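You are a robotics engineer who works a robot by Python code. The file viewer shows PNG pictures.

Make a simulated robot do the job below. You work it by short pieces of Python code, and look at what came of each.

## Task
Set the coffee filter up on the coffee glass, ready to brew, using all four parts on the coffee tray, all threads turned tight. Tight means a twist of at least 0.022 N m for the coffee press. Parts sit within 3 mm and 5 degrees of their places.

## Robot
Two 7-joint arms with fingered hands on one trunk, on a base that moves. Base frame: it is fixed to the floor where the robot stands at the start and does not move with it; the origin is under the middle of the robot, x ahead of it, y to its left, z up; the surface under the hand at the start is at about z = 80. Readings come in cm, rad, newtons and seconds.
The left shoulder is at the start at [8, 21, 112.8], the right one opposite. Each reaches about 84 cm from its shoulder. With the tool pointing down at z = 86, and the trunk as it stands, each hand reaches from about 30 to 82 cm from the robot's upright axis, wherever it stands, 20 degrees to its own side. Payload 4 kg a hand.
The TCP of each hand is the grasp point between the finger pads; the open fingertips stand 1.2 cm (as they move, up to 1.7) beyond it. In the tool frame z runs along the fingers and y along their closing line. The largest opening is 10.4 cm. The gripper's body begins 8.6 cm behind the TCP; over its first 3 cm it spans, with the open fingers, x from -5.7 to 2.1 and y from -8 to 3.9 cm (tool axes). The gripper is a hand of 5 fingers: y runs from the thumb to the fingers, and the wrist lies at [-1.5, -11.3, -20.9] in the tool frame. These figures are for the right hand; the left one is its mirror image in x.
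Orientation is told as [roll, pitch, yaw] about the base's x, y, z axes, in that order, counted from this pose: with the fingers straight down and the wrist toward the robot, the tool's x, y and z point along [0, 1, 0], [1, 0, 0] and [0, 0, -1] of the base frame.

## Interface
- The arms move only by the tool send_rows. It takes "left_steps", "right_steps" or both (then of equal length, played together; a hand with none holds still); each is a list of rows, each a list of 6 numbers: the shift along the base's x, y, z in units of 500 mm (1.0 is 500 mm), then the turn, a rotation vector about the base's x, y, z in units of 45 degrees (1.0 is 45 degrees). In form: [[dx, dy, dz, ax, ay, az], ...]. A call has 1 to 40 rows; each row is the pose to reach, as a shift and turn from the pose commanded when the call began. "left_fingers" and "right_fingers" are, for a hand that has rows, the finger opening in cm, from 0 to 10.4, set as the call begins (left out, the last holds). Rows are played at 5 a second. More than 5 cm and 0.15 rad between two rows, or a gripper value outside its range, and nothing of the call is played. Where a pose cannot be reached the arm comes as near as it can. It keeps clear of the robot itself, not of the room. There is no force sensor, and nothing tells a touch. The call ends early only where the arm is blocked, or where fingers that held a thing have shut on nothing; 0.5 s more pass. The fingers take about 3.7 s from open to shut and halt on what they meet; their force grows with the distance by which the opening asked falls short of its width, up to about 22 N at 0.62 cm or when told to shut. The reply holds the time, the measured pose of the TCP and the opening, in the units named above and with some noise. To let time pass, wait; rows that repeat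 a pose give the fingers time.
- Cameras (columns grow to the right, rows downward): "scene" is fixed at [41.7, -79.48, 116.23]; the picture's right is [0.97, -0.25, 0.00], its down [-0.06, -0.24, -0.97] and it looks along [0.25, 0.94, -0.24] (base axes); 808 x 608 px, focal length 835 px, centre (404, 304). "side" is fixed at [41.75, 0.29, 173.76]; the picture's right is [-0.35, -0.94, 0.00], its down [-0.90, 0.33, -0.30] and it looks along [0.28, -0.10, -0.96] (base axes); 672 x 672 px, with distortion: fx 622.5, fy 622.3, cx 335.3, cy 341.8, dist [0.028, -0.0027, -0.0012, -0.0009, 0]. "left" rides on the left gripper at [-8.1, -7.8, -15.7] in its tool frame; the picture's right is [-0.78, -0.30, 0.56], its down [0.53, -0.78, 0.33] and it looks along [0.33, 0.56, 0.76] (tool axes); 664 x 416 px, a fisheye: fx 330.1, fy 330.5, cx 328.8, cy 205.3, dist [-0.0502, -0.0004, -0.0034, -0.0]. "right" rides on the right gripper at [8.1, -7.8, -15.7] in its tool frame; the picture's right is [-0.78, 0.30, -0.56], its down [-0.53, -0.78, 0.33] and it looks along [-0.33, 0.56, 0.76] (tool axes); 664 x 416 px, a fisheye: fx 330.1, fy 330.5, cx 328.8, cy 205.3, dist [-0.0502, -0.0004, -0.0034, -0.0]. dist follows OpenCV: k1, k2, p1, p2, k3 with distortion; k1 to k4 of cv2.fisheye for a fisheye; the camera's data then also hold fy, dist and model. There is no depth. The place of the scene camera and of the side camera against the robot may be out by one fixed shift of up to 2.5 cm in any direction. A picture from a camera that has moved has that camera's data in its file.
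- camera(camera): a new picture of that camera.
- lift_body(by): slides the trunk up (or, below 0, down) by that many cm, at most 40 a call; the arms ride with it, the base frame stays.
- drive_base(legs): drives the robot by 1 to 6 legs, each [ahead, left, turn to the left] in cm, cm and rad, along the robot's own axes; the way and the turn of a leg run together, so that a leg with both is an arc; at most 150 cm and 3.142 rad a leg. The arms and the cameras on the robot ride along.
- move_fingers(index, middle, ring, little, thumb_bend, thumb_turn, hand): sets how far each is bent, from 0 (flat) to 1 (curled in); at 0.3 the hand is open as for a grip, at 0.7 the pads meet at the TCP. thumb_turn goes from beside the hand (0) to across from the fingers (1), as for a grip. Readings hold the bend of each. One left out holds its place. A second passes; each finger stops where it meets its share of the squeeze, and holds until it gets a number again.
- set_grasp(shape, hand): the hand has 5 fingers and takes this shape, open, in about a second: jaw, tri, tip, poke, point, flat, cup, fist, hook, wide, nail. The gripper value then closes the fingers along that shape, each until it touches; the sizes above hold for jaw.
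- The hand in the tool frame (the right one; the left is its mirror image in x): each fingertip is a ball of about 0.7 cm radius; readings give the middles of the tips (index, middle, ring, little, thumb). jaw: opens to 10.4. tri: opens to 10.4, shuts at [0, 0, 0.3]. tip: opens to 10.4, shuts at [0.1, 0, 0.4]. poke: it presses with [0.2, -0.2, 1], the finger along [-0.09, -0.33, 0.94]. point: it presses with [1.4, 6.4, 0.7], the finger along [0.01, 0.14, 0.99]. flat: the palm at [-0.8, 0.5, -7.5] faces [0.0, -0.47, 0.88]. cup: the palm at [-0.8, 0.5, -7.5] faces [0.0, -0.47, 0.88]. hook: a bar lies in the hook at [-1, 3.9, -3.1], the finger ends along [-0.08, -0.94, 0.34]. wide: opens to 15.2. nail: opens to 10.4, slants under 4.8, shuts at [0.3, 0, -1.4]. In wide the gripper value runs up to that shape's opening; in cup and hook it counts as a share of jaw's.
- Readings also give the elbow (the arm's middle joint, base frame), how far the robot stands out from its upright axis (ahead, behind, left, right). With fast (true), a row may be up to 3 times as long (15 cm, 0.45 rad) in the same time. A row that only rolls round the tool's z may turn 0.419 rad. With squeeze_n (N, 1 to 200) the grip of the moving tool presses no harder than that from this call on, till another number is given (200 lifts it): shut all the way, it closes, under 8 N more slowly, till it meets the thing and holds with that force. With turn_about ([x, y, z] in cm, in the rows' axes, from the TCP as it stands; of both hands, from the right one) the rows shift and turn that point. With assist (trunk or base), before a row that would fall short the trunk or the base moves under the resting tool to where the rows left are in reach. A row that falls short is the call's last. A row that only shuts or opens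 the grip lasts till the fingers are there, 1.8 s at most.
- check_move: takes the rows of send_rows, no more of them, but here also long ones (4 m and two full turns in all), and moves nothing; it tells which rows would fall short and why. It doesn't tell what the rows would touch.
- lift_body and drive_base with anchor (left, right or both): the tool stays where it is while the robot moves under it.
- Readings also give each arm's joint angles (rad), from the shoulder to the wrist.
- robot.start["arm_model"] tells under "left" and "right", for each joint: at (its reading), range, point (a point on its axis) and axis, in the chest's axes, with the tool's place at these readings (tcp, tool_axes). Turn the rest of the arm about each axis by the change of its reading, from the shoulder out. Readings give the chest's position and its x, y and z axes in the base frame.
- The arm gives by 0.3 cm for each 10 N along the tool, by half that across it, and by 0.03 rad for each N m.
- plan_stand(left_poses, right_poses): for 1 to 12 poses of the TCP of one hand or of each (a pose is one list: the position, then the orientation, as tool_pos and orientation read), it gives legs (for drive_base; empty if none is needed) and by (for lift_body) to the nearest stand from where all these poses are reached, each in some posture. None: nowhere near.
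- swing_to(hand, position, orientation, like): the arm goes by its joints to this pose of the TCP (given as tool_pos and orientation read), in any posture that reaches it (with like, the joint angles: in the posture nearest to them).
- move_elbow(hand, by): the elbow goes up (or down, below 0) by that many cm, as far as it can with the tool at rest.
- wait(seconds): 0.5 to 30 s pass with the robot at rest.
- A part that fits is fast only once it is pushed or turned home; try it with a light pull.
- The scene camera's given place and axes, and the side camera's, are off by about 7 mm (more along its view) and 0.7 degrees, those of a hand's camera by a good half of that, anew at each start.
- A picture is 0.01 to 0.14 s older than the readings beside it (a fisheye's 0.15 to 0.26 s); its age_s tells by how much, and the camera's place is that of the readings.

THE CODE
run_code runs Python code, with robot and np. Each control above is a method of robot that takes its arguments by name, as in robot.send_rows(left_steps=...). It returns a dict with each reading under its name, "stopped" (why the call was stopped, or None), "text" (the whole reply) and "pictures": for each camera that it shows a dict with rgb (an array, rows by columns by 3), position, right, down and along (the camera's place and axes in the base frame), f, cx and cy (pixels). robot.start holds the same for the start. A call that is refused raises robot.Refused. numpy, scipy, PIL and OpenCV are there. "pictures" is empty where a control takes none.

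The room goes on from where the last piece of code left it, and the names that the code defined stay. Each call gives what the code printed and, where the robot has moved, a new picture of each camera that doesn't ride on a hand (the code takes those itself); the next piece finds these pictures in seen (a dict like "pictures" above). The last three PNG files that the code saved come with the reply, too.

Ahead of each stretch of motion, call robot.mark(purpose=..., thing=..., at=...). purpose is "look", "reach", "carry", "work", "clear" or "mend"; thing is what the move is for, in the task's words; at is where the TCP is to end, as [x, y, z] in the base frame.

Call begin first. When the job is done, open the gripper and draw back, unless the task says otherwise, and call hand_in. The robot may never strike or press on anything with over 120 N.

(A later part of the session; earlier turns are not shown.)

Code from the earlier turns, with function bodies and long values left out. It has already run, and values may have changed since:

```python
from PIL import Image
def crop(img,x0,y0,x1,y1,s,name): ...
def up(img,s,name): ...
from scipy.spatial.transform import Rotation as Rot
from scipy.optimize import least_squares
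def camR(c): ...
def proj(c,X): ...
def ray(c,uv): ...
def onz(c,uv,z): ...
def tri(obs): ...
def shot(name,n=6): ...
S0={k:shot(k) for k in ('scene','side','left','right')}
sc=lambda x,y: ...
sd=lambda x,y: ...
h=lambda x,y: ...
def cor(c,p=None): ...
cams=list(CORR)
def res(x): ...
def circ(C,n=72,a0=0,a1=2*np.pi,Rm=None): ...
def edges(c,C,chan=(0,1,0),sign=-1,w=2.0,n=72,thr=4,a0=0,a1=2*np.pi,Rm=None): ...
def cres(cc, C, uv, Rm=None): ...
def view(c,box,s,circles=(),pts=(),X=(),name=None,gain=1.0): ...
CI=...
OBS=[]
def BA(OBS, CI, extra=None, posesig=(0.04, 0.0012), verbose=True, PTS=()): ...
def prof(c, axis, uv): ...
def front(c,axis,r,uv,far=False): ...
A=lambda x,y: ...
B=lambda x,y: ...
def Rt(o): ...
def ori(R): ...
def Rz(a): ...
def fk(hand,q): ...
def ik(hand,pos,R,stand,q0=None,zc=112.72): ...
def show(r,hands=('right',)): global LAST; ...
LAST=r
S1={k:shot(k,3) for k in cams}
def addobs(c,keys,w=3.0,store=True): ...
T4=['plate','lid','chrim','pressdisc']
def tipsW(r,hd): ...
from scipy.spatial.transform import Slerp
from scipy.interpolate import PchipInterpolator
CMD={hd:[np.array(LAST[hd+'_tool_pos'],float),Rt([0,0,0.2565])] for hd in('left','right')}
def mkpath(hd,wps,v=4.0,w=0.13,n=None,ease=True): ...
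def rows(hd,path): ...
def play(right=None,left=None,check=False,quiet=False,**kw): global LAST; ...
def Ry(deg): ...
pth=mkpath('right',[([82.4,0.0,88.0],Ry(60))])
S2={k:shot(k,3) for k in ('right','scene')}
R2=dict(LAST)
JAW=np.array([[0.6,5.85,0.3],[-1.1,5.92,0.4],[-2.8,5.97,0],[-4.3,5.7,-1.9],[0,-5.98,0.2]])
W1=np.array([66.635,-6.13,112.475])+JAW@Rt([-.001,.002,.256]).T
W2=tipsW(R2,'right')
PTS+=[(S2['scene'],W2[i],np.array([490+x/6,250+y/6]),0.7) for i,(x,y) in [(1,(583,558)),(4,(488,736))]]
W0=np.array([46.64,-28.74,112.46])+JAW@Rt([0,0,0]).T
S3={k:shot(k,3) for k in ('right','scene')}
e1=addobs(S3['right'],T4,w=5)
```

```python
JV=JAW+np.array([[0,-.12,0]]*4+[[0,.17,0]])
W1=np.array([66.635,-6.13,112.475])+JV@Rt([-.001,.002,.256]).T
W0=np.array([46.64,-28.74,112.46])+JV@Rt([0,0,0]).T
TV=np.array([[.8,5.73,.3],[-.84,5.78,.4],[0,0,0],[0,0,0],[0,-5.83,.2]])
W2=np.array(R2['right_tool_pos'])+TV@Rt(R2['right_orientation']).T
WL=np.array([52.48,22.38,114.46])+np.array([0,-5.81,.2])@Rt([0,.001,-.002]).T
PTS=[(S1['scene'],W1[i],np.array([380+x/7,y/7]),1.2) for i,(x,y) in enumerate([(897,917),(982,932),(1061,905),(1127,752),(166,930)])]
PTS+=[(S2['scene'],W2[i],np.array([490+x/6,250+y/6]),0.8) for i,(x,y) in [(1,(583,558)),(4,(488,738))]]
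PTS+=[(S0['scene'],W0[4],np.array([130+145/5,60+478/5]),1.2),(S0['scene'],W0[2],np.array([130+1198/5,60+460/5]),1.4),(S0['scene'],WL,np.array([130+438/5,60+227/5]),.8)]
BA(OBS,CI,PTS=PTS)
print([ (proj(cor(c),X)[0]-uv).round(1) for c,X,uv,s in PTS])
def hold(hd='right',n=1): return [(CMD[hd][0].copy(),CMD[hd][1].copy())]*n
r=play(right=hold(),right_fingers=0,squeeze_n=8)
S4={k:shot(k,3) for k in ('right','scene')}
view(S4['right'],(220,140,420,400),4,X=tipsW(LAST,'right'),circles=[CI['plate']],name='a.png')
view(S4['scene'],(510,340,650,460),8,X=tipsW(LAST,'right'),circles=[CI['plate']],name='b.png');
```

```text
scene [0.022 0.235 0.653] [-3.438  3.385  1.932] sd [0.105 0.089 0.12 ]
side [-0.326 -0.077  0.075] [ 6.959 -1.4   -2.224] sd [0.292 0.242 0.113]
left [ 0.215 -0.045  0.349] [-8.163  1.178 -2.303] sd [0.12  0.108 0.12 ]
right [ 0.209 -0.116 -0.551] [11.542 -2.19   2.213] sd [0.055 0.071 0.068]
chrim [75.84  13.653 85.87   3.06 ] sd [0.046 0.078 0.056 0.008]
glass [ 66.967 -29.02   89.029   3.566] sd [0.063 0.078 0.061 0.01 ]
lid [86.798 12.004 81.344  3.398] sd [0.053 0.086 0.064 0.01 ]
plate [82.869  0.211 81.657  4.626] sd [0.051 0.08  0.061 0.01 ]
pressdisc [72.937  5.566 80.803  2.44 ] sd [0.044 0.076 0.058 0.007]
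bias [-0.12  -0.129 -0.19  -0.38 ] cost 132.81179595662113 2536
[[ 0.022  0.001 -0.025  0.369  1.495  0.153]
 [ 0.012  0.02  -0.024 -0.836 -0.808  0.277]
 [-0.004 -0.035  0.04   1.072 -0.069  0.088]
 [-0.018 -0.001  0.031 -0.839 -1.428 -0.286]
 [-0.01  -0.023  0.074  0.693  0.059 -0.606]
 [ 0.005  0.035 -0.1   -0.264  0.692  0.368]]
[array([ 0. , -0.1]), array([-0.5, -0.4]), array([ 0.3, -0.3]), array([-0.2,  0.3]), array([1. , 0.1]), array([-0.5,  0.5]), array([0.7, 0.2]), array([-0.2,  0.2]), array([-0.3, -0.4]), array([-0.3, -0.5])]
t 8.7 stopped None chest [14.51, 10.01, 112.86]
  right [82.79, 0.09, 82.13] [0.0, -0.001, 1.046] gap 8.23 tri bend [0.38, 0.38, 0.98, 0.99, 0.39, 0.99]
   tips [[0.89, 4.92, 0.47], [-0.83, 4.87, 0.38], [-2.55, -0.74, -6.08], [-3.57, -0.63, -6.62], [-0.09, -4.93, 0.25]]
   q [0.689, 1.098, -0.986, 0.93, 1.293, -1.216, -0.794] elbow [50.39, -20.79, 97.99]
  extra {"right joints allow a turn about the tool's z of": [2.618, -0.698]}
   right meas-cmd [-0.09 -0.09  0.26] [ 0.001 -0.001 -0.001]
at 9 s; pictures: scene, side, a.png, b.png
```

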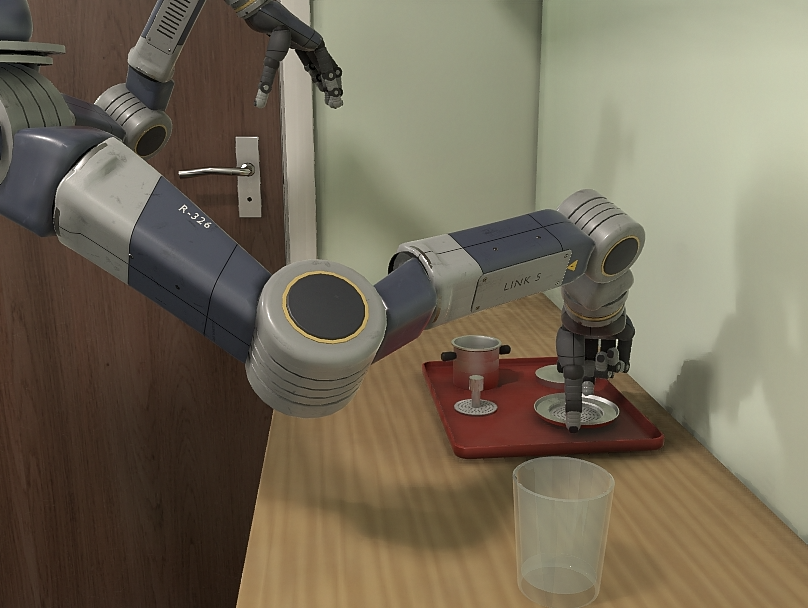

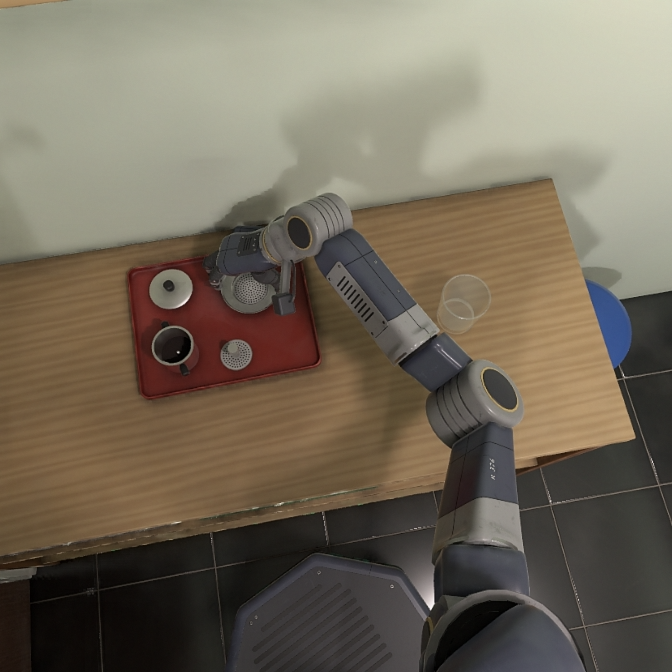

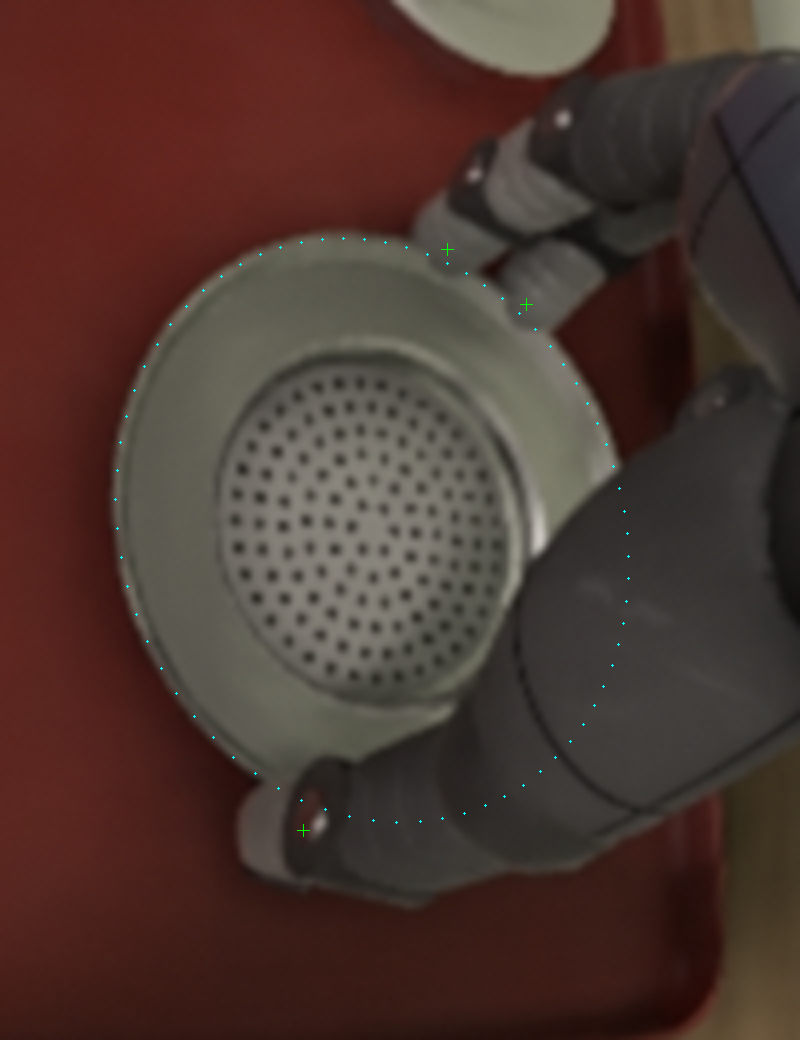

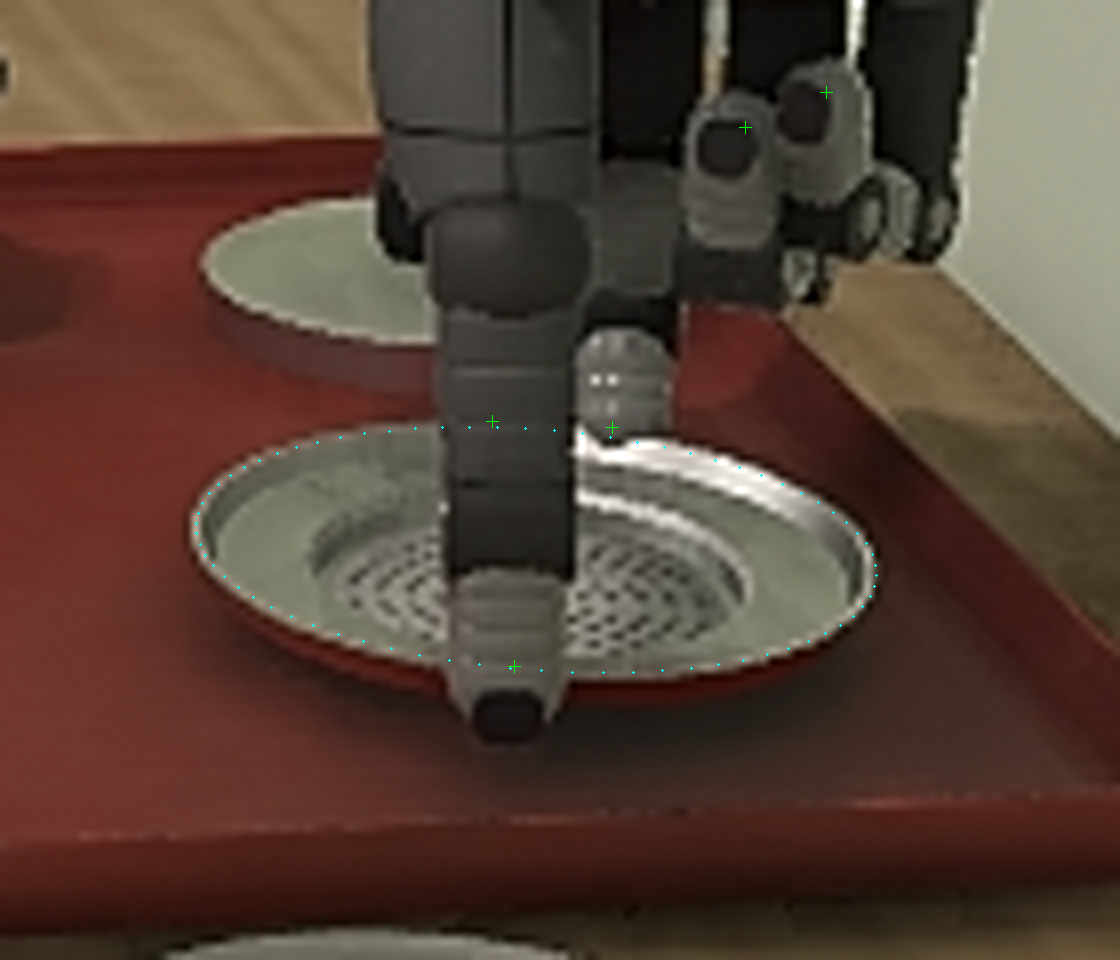

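```python
print(S3['right']['position'],S4['right']['position'],S4['right']['possd'])
S4b={k:shot(k,4) for k in ('right','scene','side','left')}
print(S4b['right']['position'])
a=view(S3['right'],(255,160,385,400),5,gain=1.4); b=view(S4b['right'],(255,160,385,400),5,gain=1.4)
Image.fromarray(np.hstack([a,b])).save('a.png')
a=view(S3['scene'],(555,370,605,445),14,gain=1.3); b=view(S4b['scene'],(555,370,605,445),14,gain=1.3)
Image.fromarray(np.hstack([a,b])).save('b.png')
view(S4b['left'],(590,40,664,130),12,gain=1.3,name='c.png');
r=robot.check_move(right_steps=[[0,0,0,0,0,0]]); print(r['text'])
```

```text
[71.92 -2.58 97.65] [71.91 -2.5  97.76] [0. 0. 0.]
[71.91 -2.5  97.76]
every row is in reach
right fingertips at the last pose, as now bent (base frame): [[84.4, 4.8, 81.5], [86.0, 3.9, 81.5], [84.6, -1.7, 87.9], [85.5, -2.3, 88.5], [80.3, -4.2, 81.6]]
at 9 s; pictures: scene, side, a.png, b.png, c.png
```

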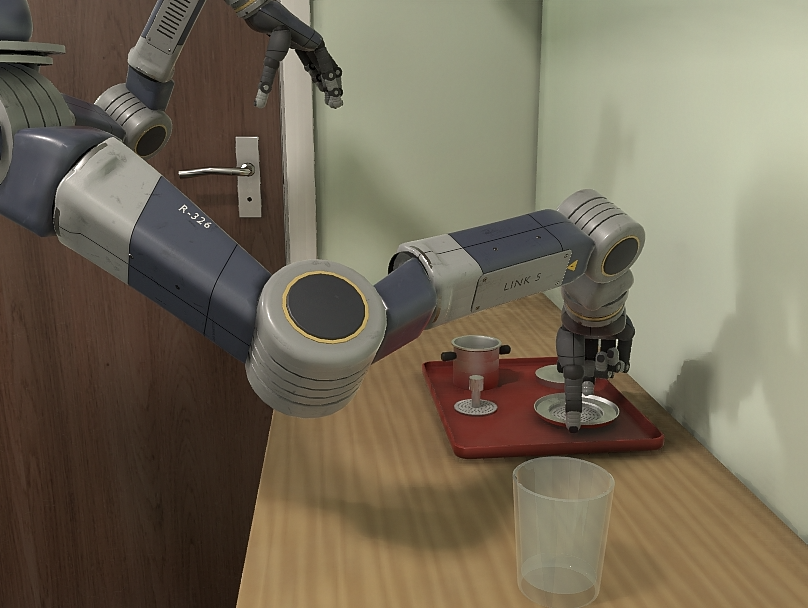

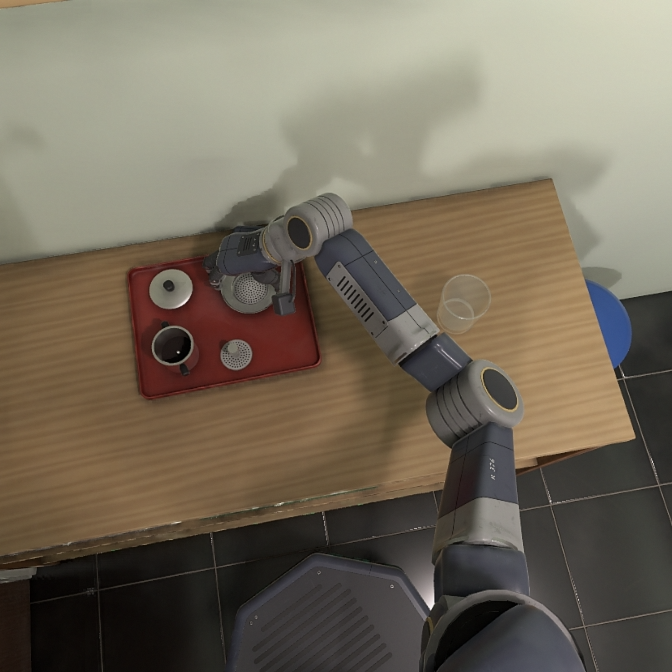

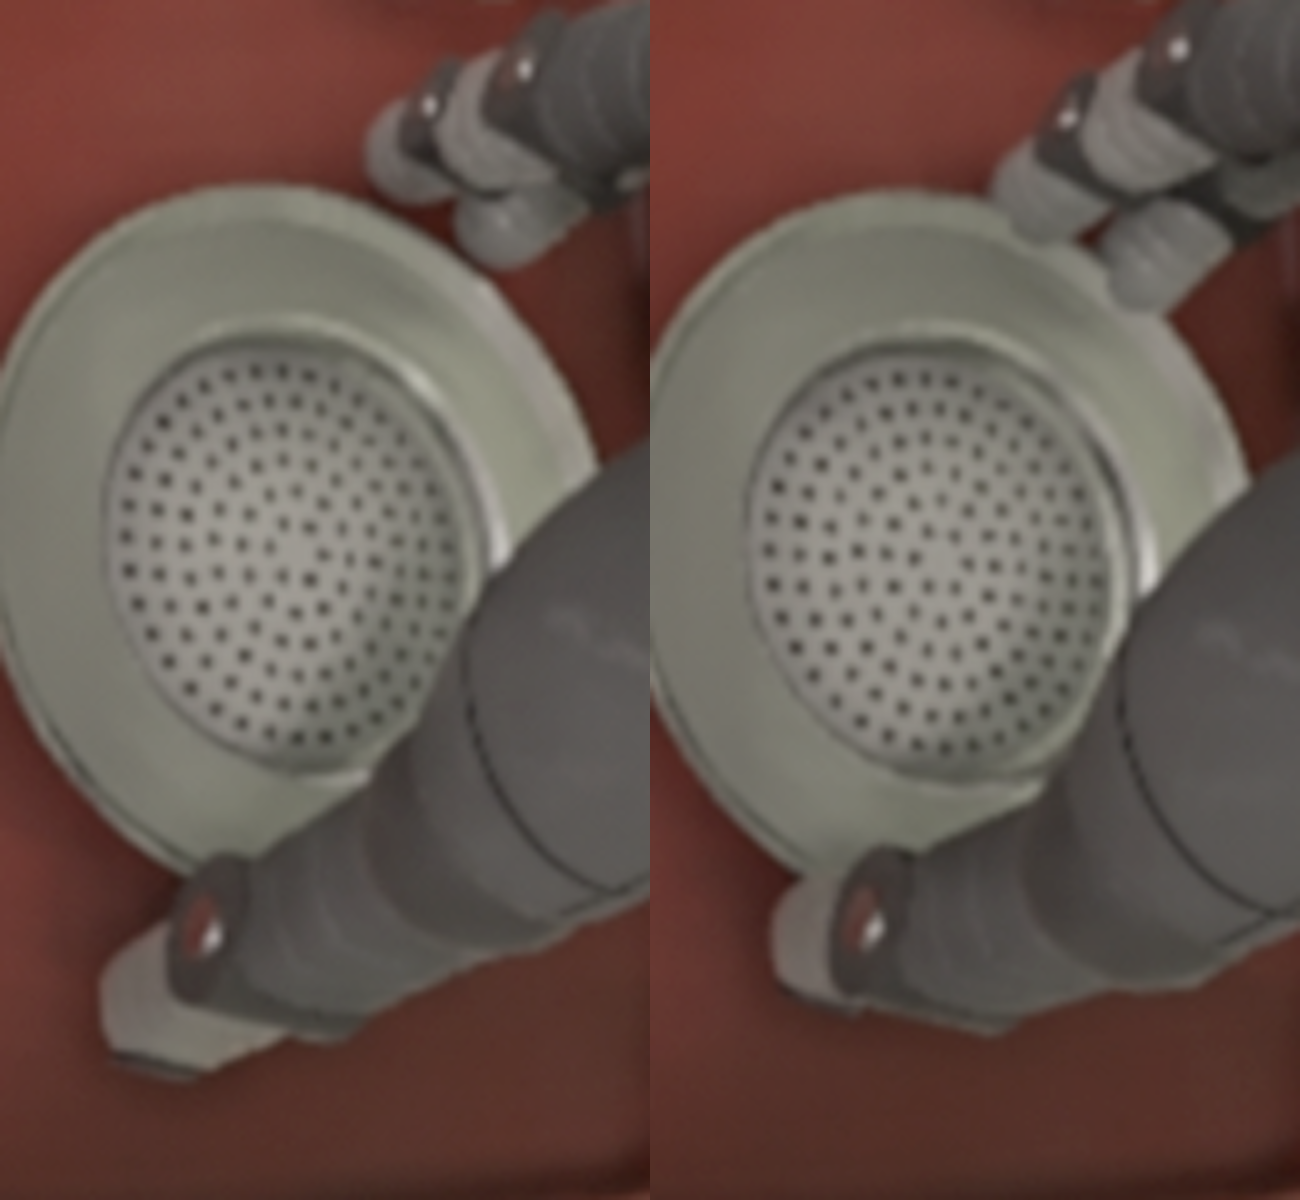

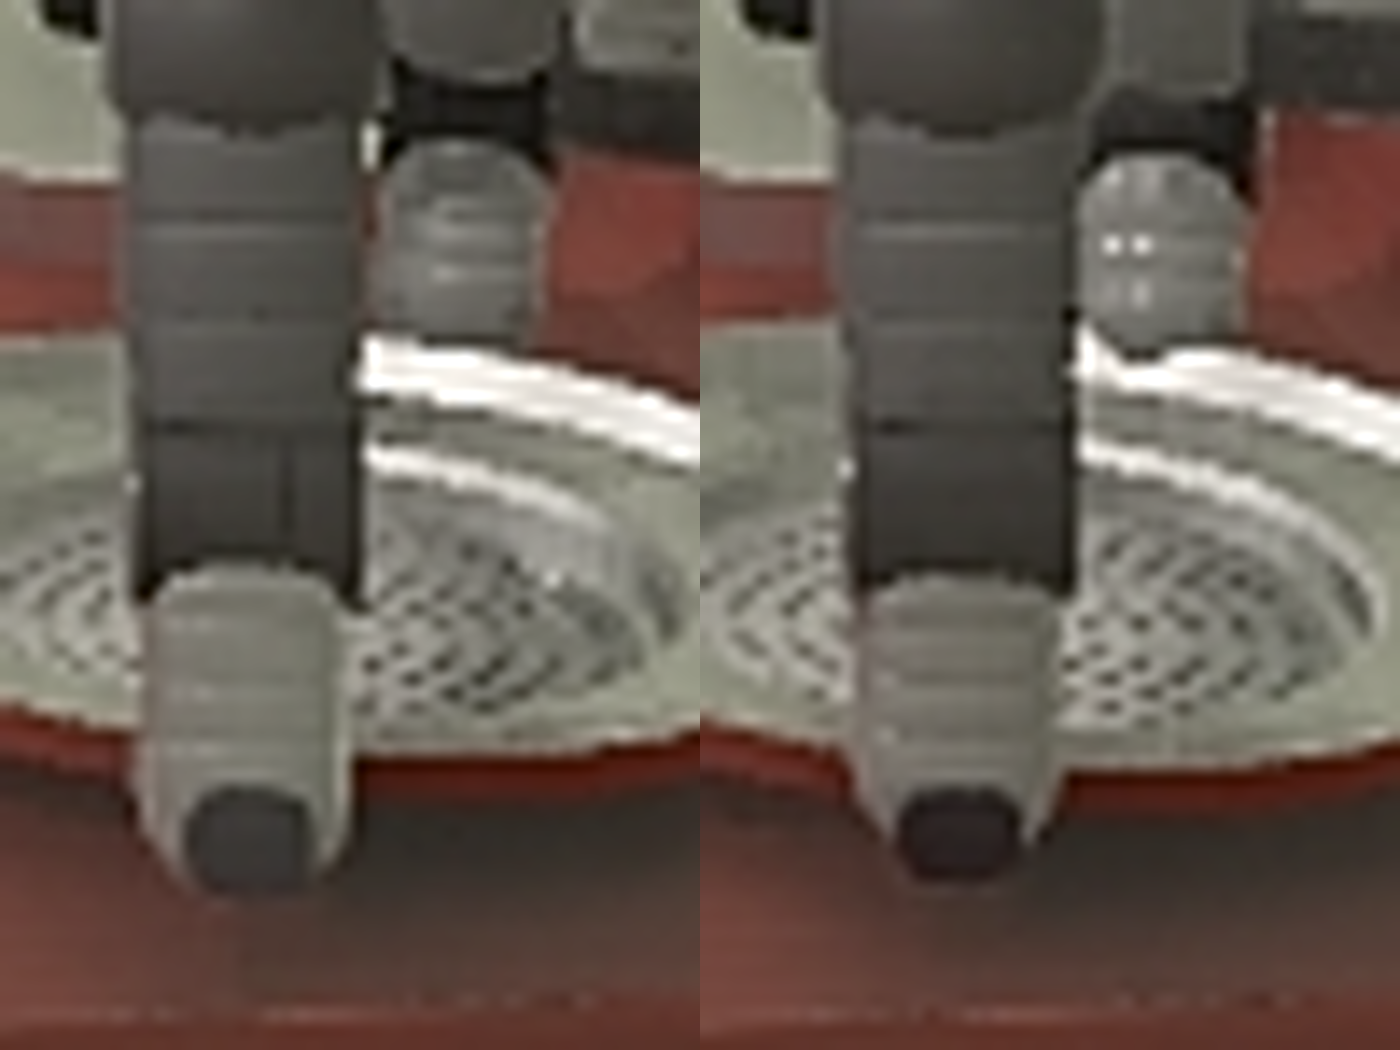

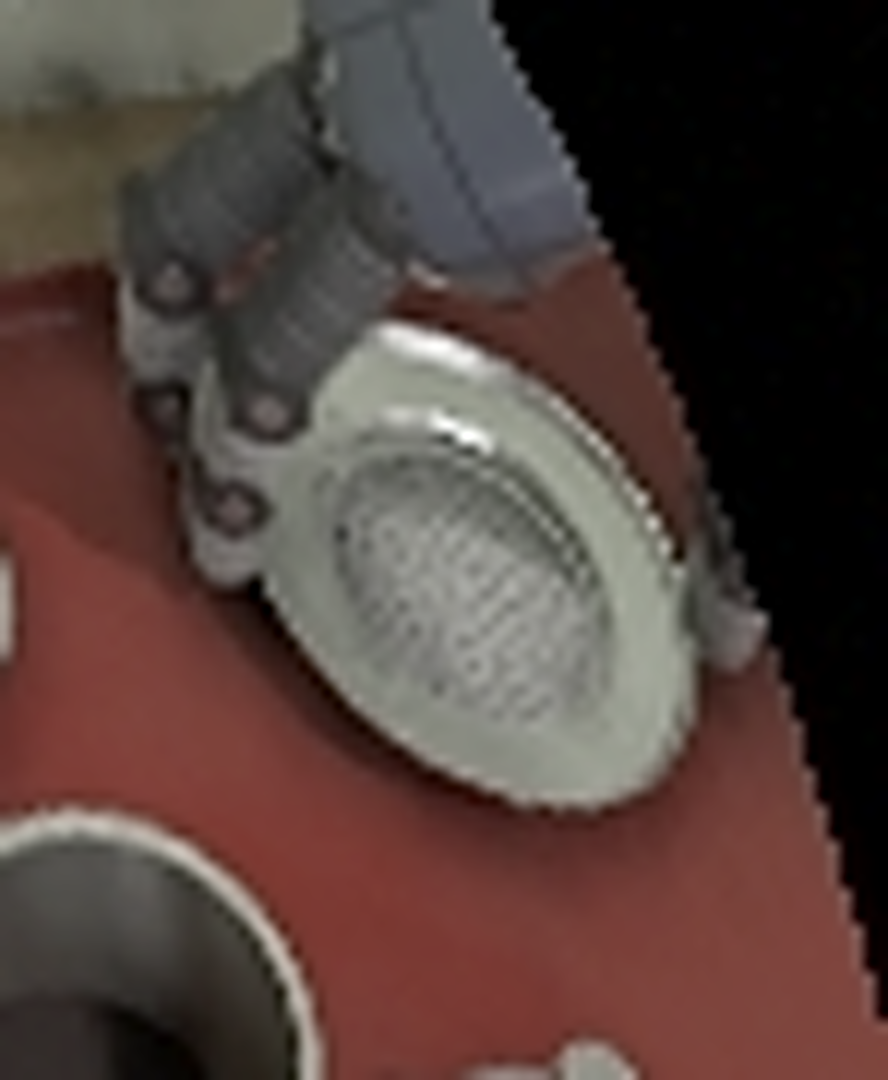

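```python
robot.mark(purpose='carry',thing='filter plate to the coffee glass',at=[67.0,-29.0,89.9])
p=CMD['right'][0]
r=play(right=[(p+[0,0,z],CMD['right'][1]) for z in (0.4,1.2,2.3,3.3)])
S5={k:shot(k,3) for k in ('right','scene')}
Cg=CI['plate']+[0,0,3.2,0]
view(S5['right'],(220,140,420,400),4,X=tipsW(LAST,'right'),circles=[Cg],name='a.png')
view(S5['scene'],(510,320,650,440),8,X=tipsW(LAST,'right'),circles=[Cg],name='b.png');
```

```text
t 9.7 stopped stopped in row 4 (right hand): the held thing left the tool; the commanded pose is now the measured one chest [14.54, 10.0, 112.85]
  right [82.71, 0.07, 84.48] [0.001, 0.0, 1.046] gap 4.18 tri bend [0.55, 0.52, 0.95, 0.96, 0.56, 1.0]
   tips [[0.83, 2.72, 0.43], [-0.88, 2.99, 0.4], [-2.5, -0.7, -5.49], [-3.71, -0.79, -6.19], [0.01, -2.56, 0.18]]
   q [0.693, 1.131, -0.97, 0.958, 1.295, -1.26, -0.759] elbow [50.78, -21.41, 99.06]
  extra {"right joints allow a turn about the tool's z of": [2.793, -0.698], 'stopped in row 4 (right hand)': 'the held thing left the tool; the commanded pose is now the measured one'}
time_s: 9.7
left_tool_pos: [59.25, 44.86, 114.55]
left_orientation: [0.001, 0.001, 0.256]
left_finger_gap: 10.35
left_shape: jaw
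left_bend: [0.3, 0.3, 0.3, 0.3, 0.3, 0.97]
left_fingertips: [[-0.62, 5.72, 0.26], [1.07, 5.93, 0.43], [2.85, 5.98, -0.11], [4.25, 5.66, -1.93], [0.01, -5.89, 0.14]]
left_joint angles: [0.621, 1.576, -0.632, 1.553, 0.993, -2.016, 0.552]
left_elbow: [35.07, 56.06, 111.45]
right_tool_pos: [82.71, 0.07, 84.48]
right_orientation: [0.001, 0.0, 1.046]
right_finger_gap: 4.18
right_shape: tri
right_bend: [0.55, 0.52, 0.95, 0.96, 0.56, 1.0]
right_fingertips: [[0.83, 2.72, 0.43], [-0.88, 2.99, 0.4], [-2.5, -0.7, -5.49], [-3.71, -0.79, -6.19], [0.01, -2.56, 0.18]]
right_joint angles: [0.693, 1.131, -0.97, 0.958, 1.295, -1.26, -0.759]
right_elbow: [50.78, -21.41, 99.06]
right joints allow a turn about the tool's z of: [2.793, -0.698]
trunk travel left (down, up): [-50.3, 33.7]
robot x, y, heading: [13.98, 9.79, 0.253]
stands out: [69.9, 27.0, 47.0, 46.6]
chest position: [14.54, 10.0, 112.85]
chest axes: [[0.9674, 0.2534, -0.0031], [-0.2534, 0.9674, 0.0001], [0.003, 0.0007, 1.0]]
stopped in row 4 (right hand): the held thing left the tool; the commanded pose is now the measured one
   right meas-cmd [0. 0. 0.] [0. 0. 0.]
at 10 s; pictures: scene, side, a.png, b.png
```

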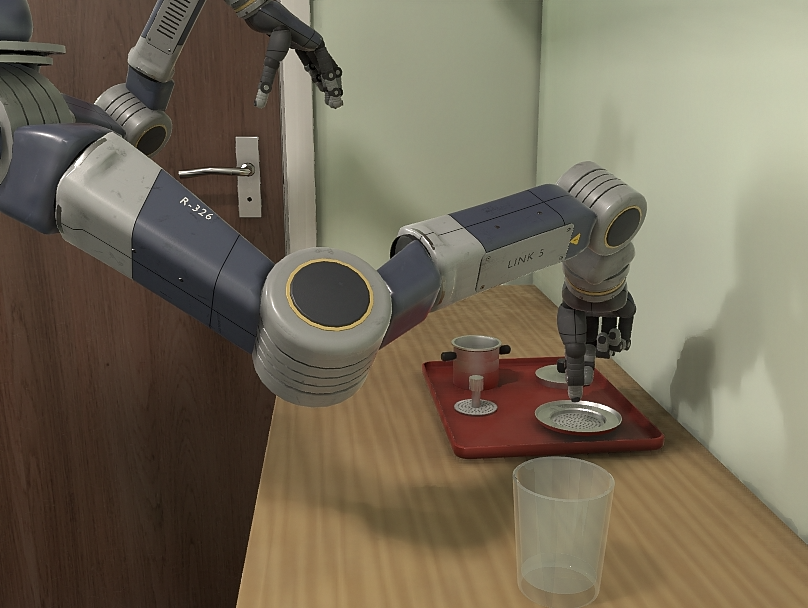

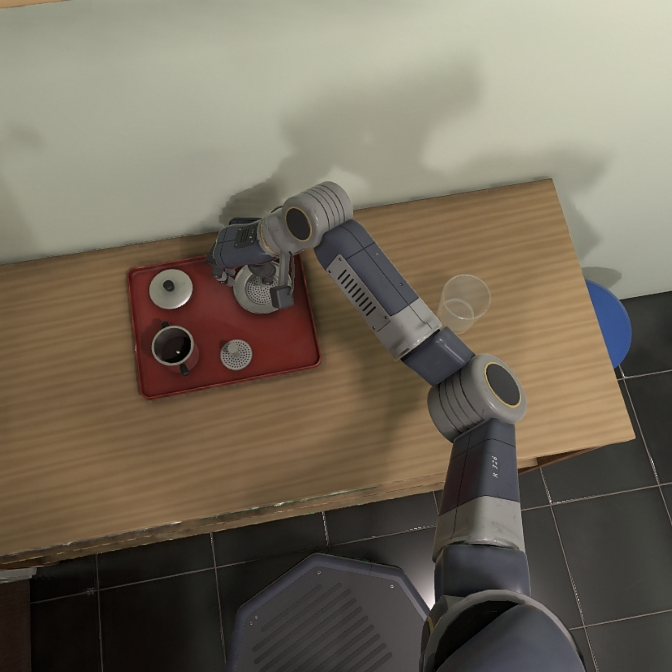

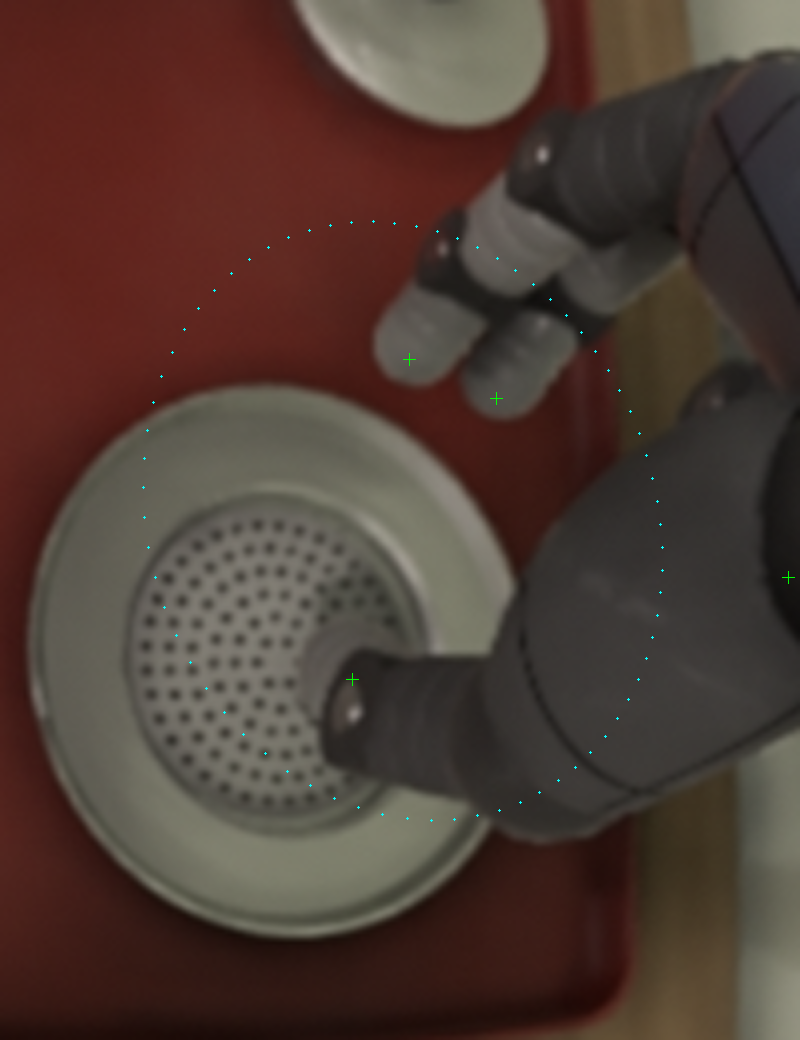

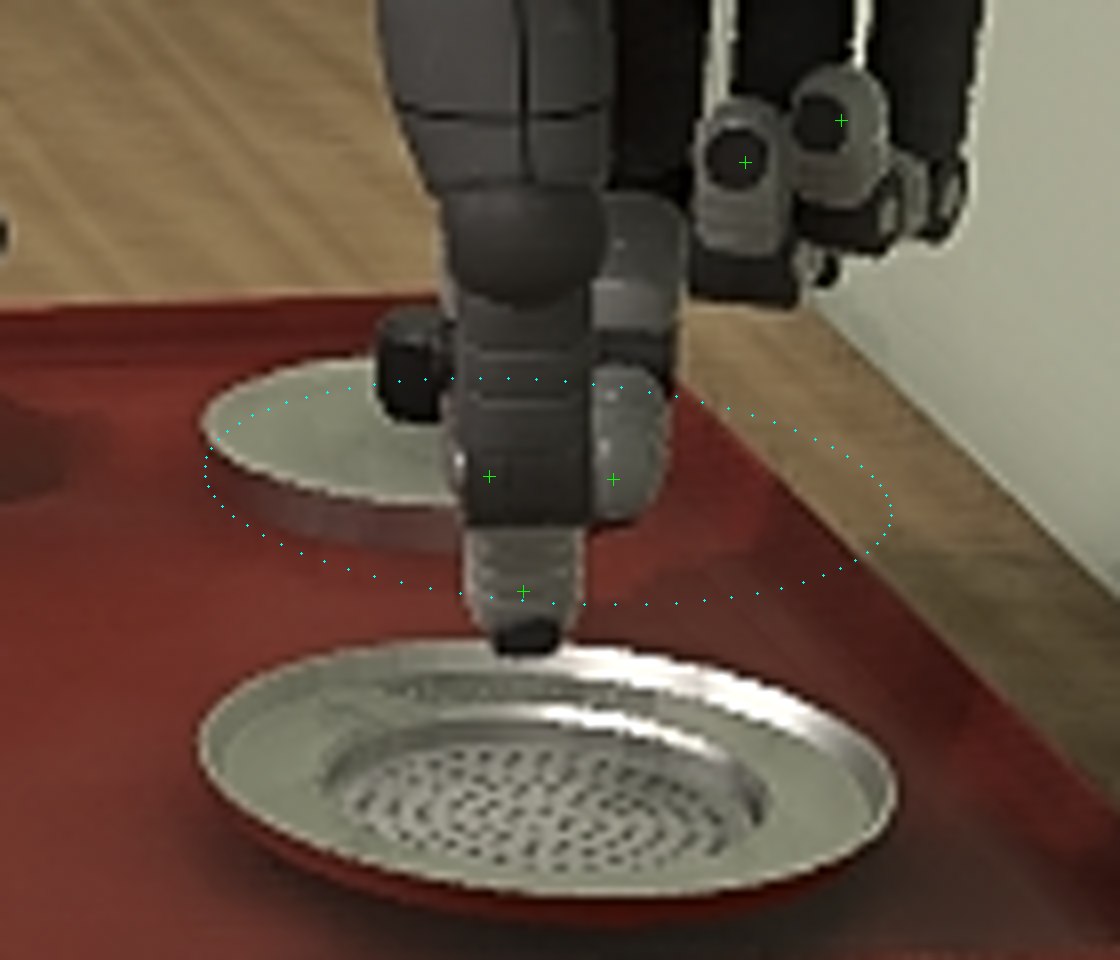

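```python
S5['side']=shot('side',3); S5['left']=shot('left',3); S5['right']=shot('right',3)
def fitc(pics,C0,chan=(0,1,0),ws=(5,2,1.2),free=(0,1,2),tilt=False,sign=-1,Rm0=None,thr=3,verbose=True):
    C=np.array(C0,float); tl=np.zeros(2); BI={'scene':-.12,'side':-.13,'left':-.19,'right':-.38}
    Rb=np.eye(3) if Rm0 is None else Rm0
    RM=lambda t:Rot.from_rotvec([t[0],t[1],0]).as_matrix()@Rb
    free=list(free)
    for w in ws:
        es=[edges(c,C,chan=chan,w=w,thr=thr,Rm=RM(tl),sign=sign,n=120) for c in pics]; ccs=[cor(c) for c in pics]
        def f(x):
            D=C.copy(); D[free]=x[:len(free)]; Rm=RM(x[len(free):]) if tilt else Rb
            return np.concatenate([cres(cc,D,e,Rm)-(BI[cc['name']] if sign==-1 else 0) for cc,e in zip(ccs,es) if len(e)])
        s=least_squares(f,np.r_[C[free],tl] if tilt else C[free],loss='cauchy',f_scale=.3)
        C[free]=s.x[:len(free)]
        if tilt: tl=s.x[len(free):]
    if verbose: print([c['name'] for c in pics],C,'tilt deg',np.degrees(tl),'n',[len(e) for e in es],'med',np.median(np.abs(s.fun)).round(2))
    return C,RM(tl),es
g=onz(cor(S5['scene']),(510+548/8,320+766/8),81.66)[0]
Cp,_,es=fitc([S5['scene'],S5['side']],np.r_[g,4.626])
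Cp,_,es=fitc([S5['scene'],S5['side'],S5['right']],Cp)
c=S0['scene']
print('floor',front(c,CI['chrim'],2.8,A(660,780)),front(c,CI['pressdisc'],2.45,A(550,1098)),front(c,CI['lid'],3.45,B(480,530)))
print('plate',[prof(c,CI['plate'],B(*p)) for p in [(295,785),(942,825)]],'under',front(c,CI['plate'],4.35,B(660,992)),'recess far top',front(c,CI['plate'],3.0,B(600,695),True),'recess far bot',front(c,CI['plate'],2.9,B(600,732),True))
view(S5['scene'],(525,385,635,445),12,gain=1.5,circles=[Cp,np.r_[Cp[:2],81.15,4.35],np.r_[Cp[:2],81.15,2.95],np.r_[Cp[:2],80.7,2.9]],name='a.png')
view(S5['right'],(220,225,360,385),7,gain=1.3,circles=[Cp,np.r_[Cp[:2],81.15,4.35],np.r_[Cp[:2],81.15,2.95],np.r_[Cp[:2],80.7,2.9]],name='b.png');
```

```text
['scene', 'side'] [82.04  -1.795 81.663  4.626] tilt deg [0. 0.] n [116, 72] med 0.15
['scene', 'side', 'right'] [82.02  -1.671 81.62   4.626] tilt deg [0. 0.] n [117, 67, 96] med 0.23
floor 80.6523360846131 80.59513077237439 80.58302400633966
plate [array([ 2.944, 81.163]), array([ 2.93 , 81.263])] under 81.1283880252343 recess far top 81.11484010506507 recess far bot 80.7772484535759
at 11 s; pictures: a.png, b.png
```

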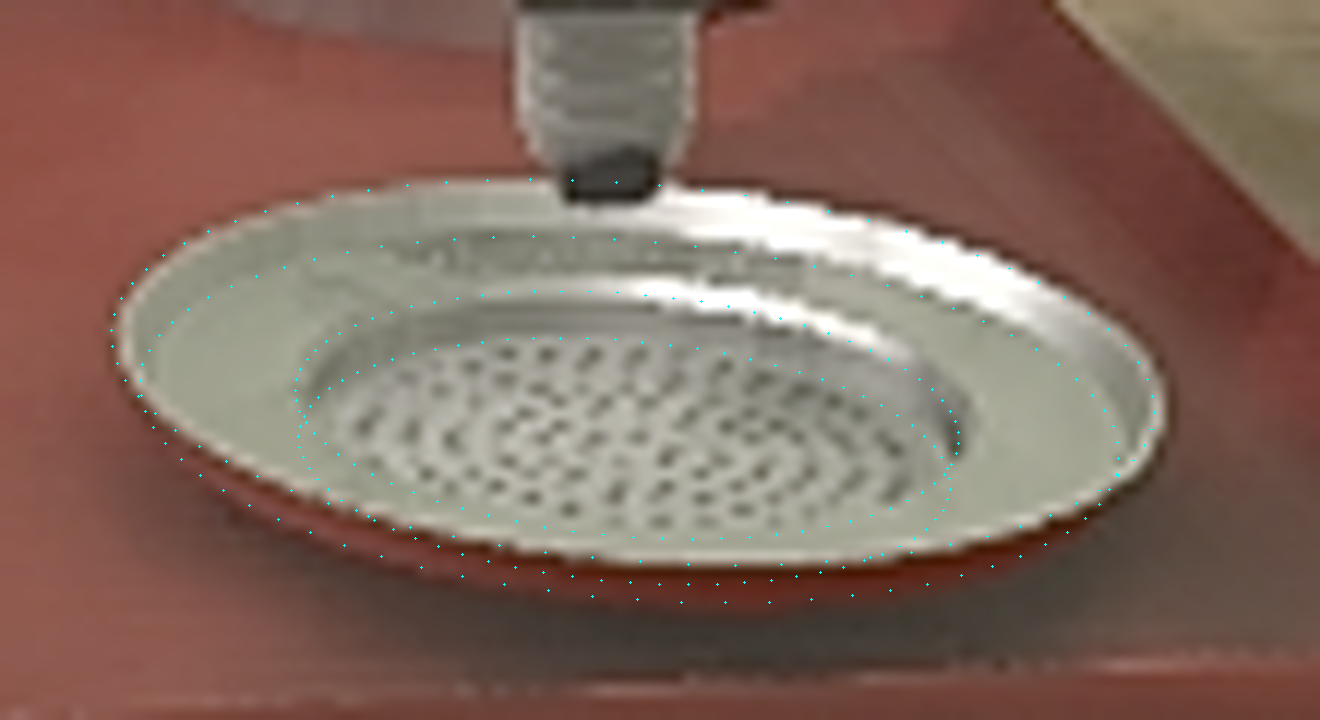

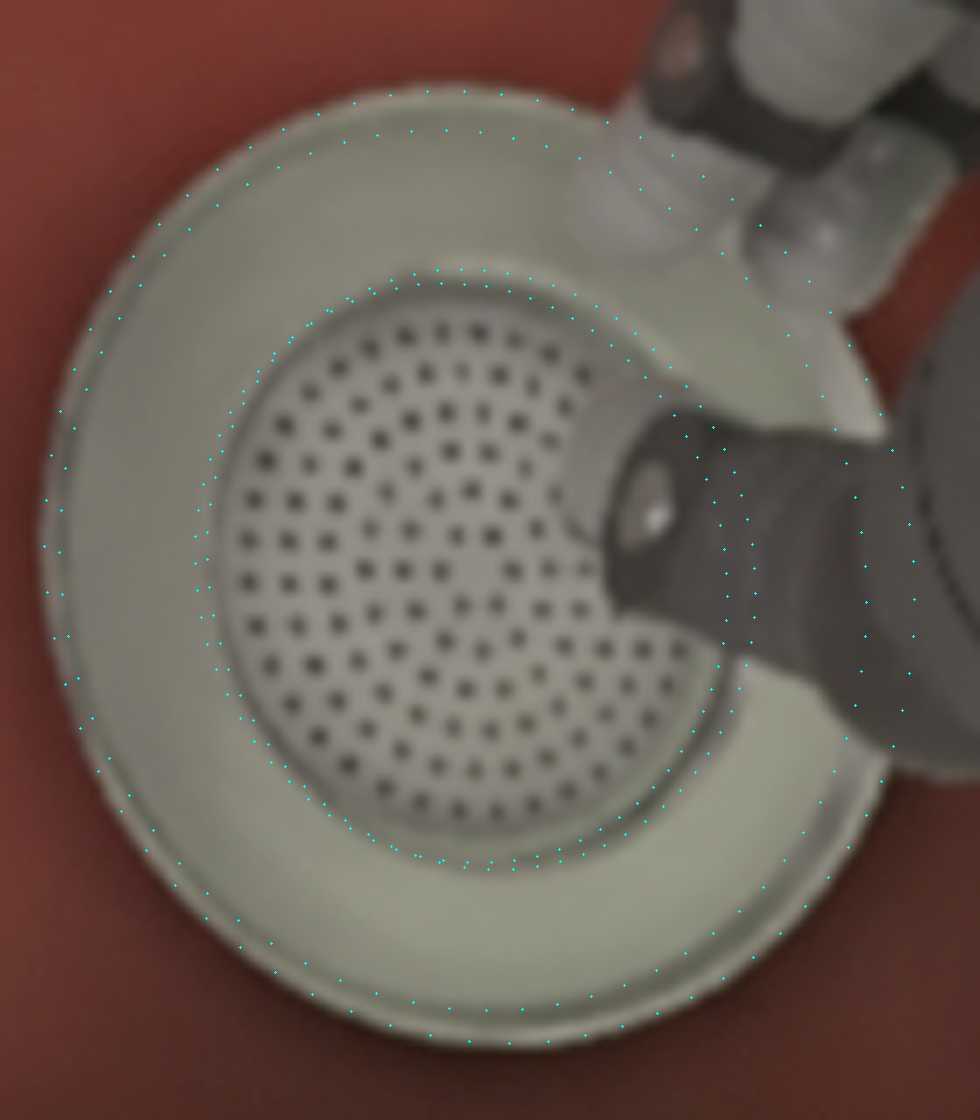

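```python
S5={k:shot(k,3) for k in cams}
Cp,_,es=fitc([S5['scene'],S5['side']],Cp)
fitc([S5['right']],Cp,free=(0,1)); fitc([S5['right']],CI['pressdisc'],free=(0,1)); fitc([S5['right']],CI['lid'],free=(0,1))
cs=[]
for t in ([.85,5.9,0],[-.85,5.9,0],[0,-6,0]):
    p=np.r_[Cp[:2],81.0]+Ry(43)@np.array(t); cs.append(np.r_[p,0.9])
view(S2['right'],(200,170,400,416),5,gain=1.5,circles=cs+[Cp],name='a.png')
view(S0['side'],(210,230,330,340),9,gain=1.5,circles=cs+[Cp],name='b.png');
```

```text
['scene', 'side'] [82.04  -1.797 81.667  4.626] tilt deg [0. 0.] n [120, 72] med 0.15
['right'] [81.996 -1.665 81.667  4.626] tilt deg [0. 0.] n [97] med 0.11
['right'] [72.91   5.684 80.803  2.44 ] tilt deg [0. 0.] n [108] med 0.11
['right'] [86.745 12.11  81.344  3.398] tilt deg [0. 0.] n [120] med 0.11
at 11 s; pictures: a.png, b.png
```

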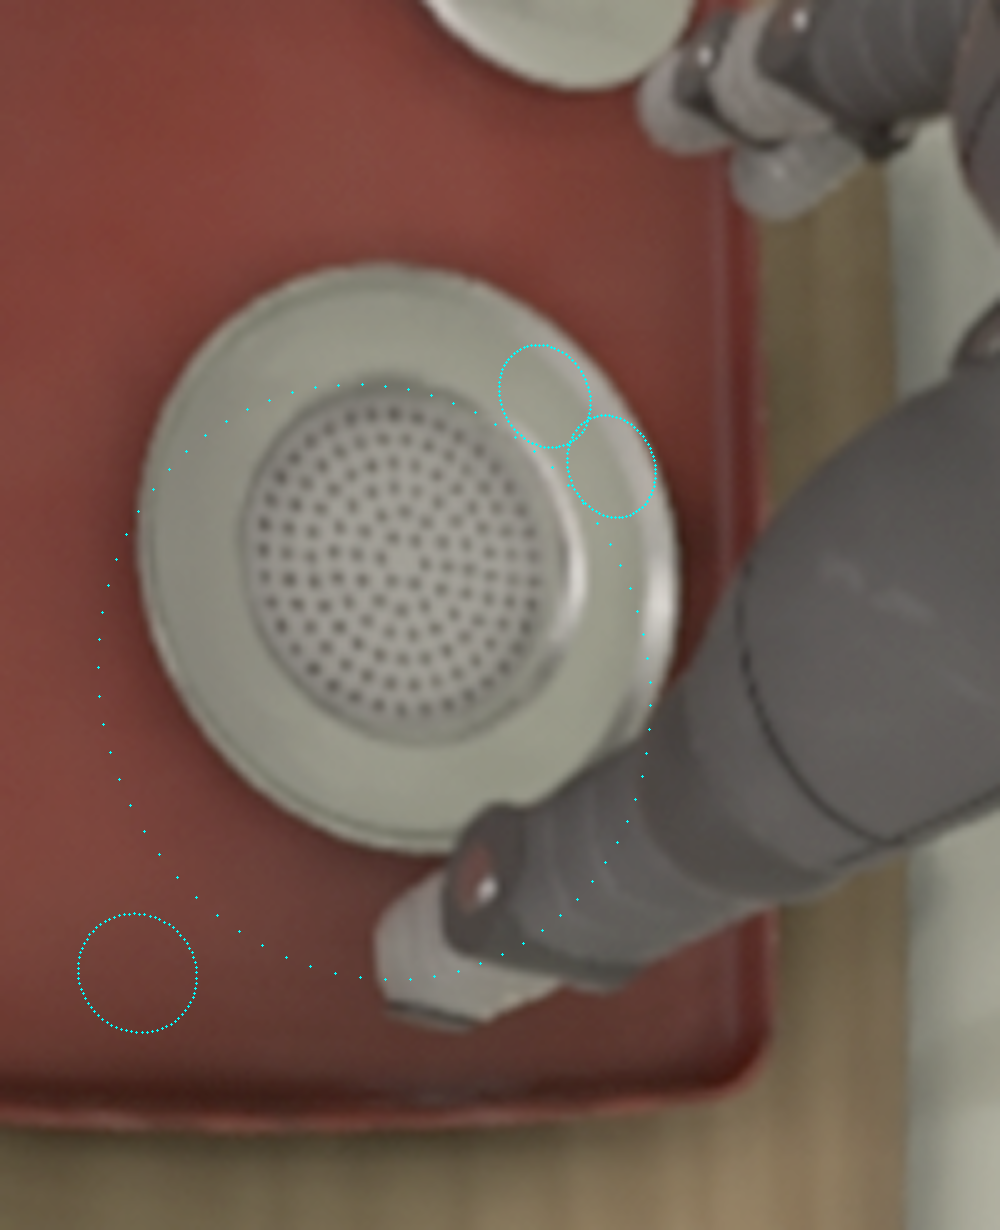

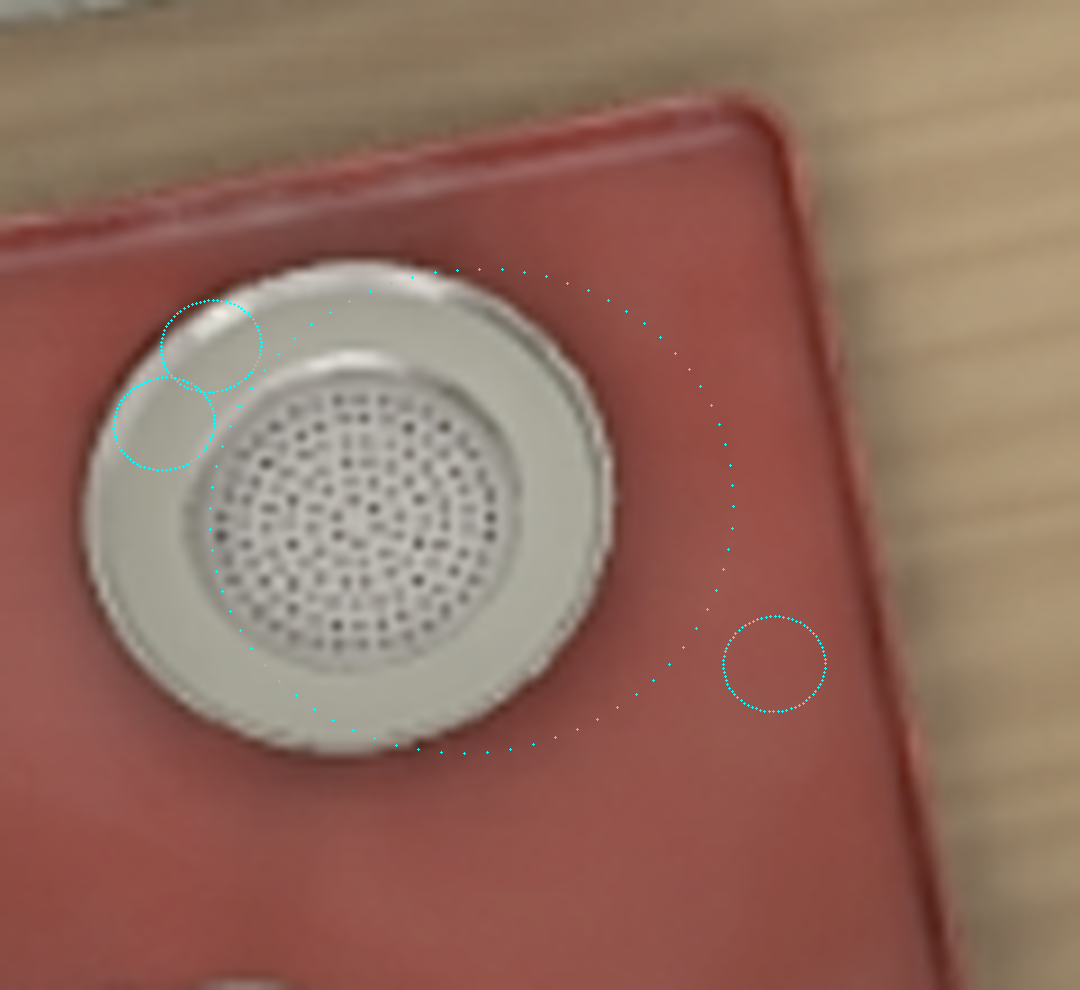

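```python
TC={}
for hd in('left','right'):
    Rr=Rt(robot.start[hd+'_orientation']); c=robot.start['pictures'][hd]
    TC[hd]=(Rr.T@(np.array(c['position'])-robot.start[hd+'_tool_pos']),Rr.T@camR(c))
def toolof(c):
    t,Rc=TC[c['name']]; R=camR(c)@Rc.T; return np.array(c['position'])-R@t,R
def handfix(c,Cs,w=4):
    # refine a hand picture's pose against known circles; returns corrected picture
    p0,R_=toolof(c)
    def mk(x):
        dR=Rot.from_rotvec(x[3:]).as_matrix(); d=dict(c); d['position']=p0+x[:3]+dR@(np.array(c['position'])-p0); d['right'],d['down'],d['along']=(dR@camR(c)).T; return d
    x=np.zeros(6); b={'left':-.19,'right':-.38}[c['name']]
    for ww in (w,1.5):
        es=[edges(mk(x),C,w=ww,thr=3) for C in Cs]
        def f(x):
            cc=cor(mk(x)); d=np.concatenate([cres(cc,C,e)-b for C,e in zip(Cs,es) if len(e)])/.3
            return np.r_[.5*np.sign(d)*np.sqrt(np.log1p(d*d)),x[:3]/.1,x[3:]/.001]
        x=least_squares(f,x,x_scale='jac').x
    print('handfix',x[:3],'-> TCP',p0+x[:3])
    return mk(x)
for c in (S2['right'],S3['right'],S4b['right'],S5['right']): handfix(c,[CI[k] for k in('lid','pressdisc','chrim')])
robot.mark(purpose='mend',thing='filter plate, gripped anew',at=[82.04,-1.8,81.55])
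Rg=Ry(43)@Rot.from_euler('x',-0.010).as_matrix()
pth=mkpath('right',[([82.08,-1.72,83.6],Rg)],n=17)
r=play(right=pth,right_fingers=10.4)
c=handfix(shot('right',2),[CI[k] for k in('lid','pressdisc','chrim')]+[Cp])
view(c,(100,0,460,416),3,X=tipsW(LAST,'right'),circles=[Cp],name='a.png');
```

```text
handfix [ 0.035  0.064 -0.056] -> TCP [82.235 -0.082 87.925]
handfix [-0.042 -0.082  0.084] -> TCP [82.708  0.034 82.034]
handfix [-0.078 -0.157 -0.039] -> TCP [82.706  0.024 82.049]
handfix [ 0.026 -0.129  0.028] -> TCP [82.694  0.05  84.609]
t 14.6 stopped None chest [14.53, 9.99, 112.85]
  right [82.26, -1.68, 83.64] [0.003, -0.005, 0.753] gap 10.29 tri bend [0.31, 0.3, 0.95, 0.96, 0.3, 0.97]
   tips [[0.88, 5.68, 0.38], [-0.89, 5.87, 0.29], [-2.41, -0.79, -5.56], [-3.71, -0.79, -6.19], [0.03, -5.91, 0.25]]
   q [0.792, 1.04, -1.007, 1.155, 1.089, -1.18, -0.398] elbow [48.13, -23.09, 96.74]
  extra {"right joints allow a turn about the tool's z of": [2.618, -1.047]}
   right meas-cmd [0.18 0.04 0.04] [-0.001  0.006  0.003]
handfix [-0.149  0.072  0.146] -> TCP [82.023 -1.689 83.792]
at 15 s; pictures: scene, side, a.png
```

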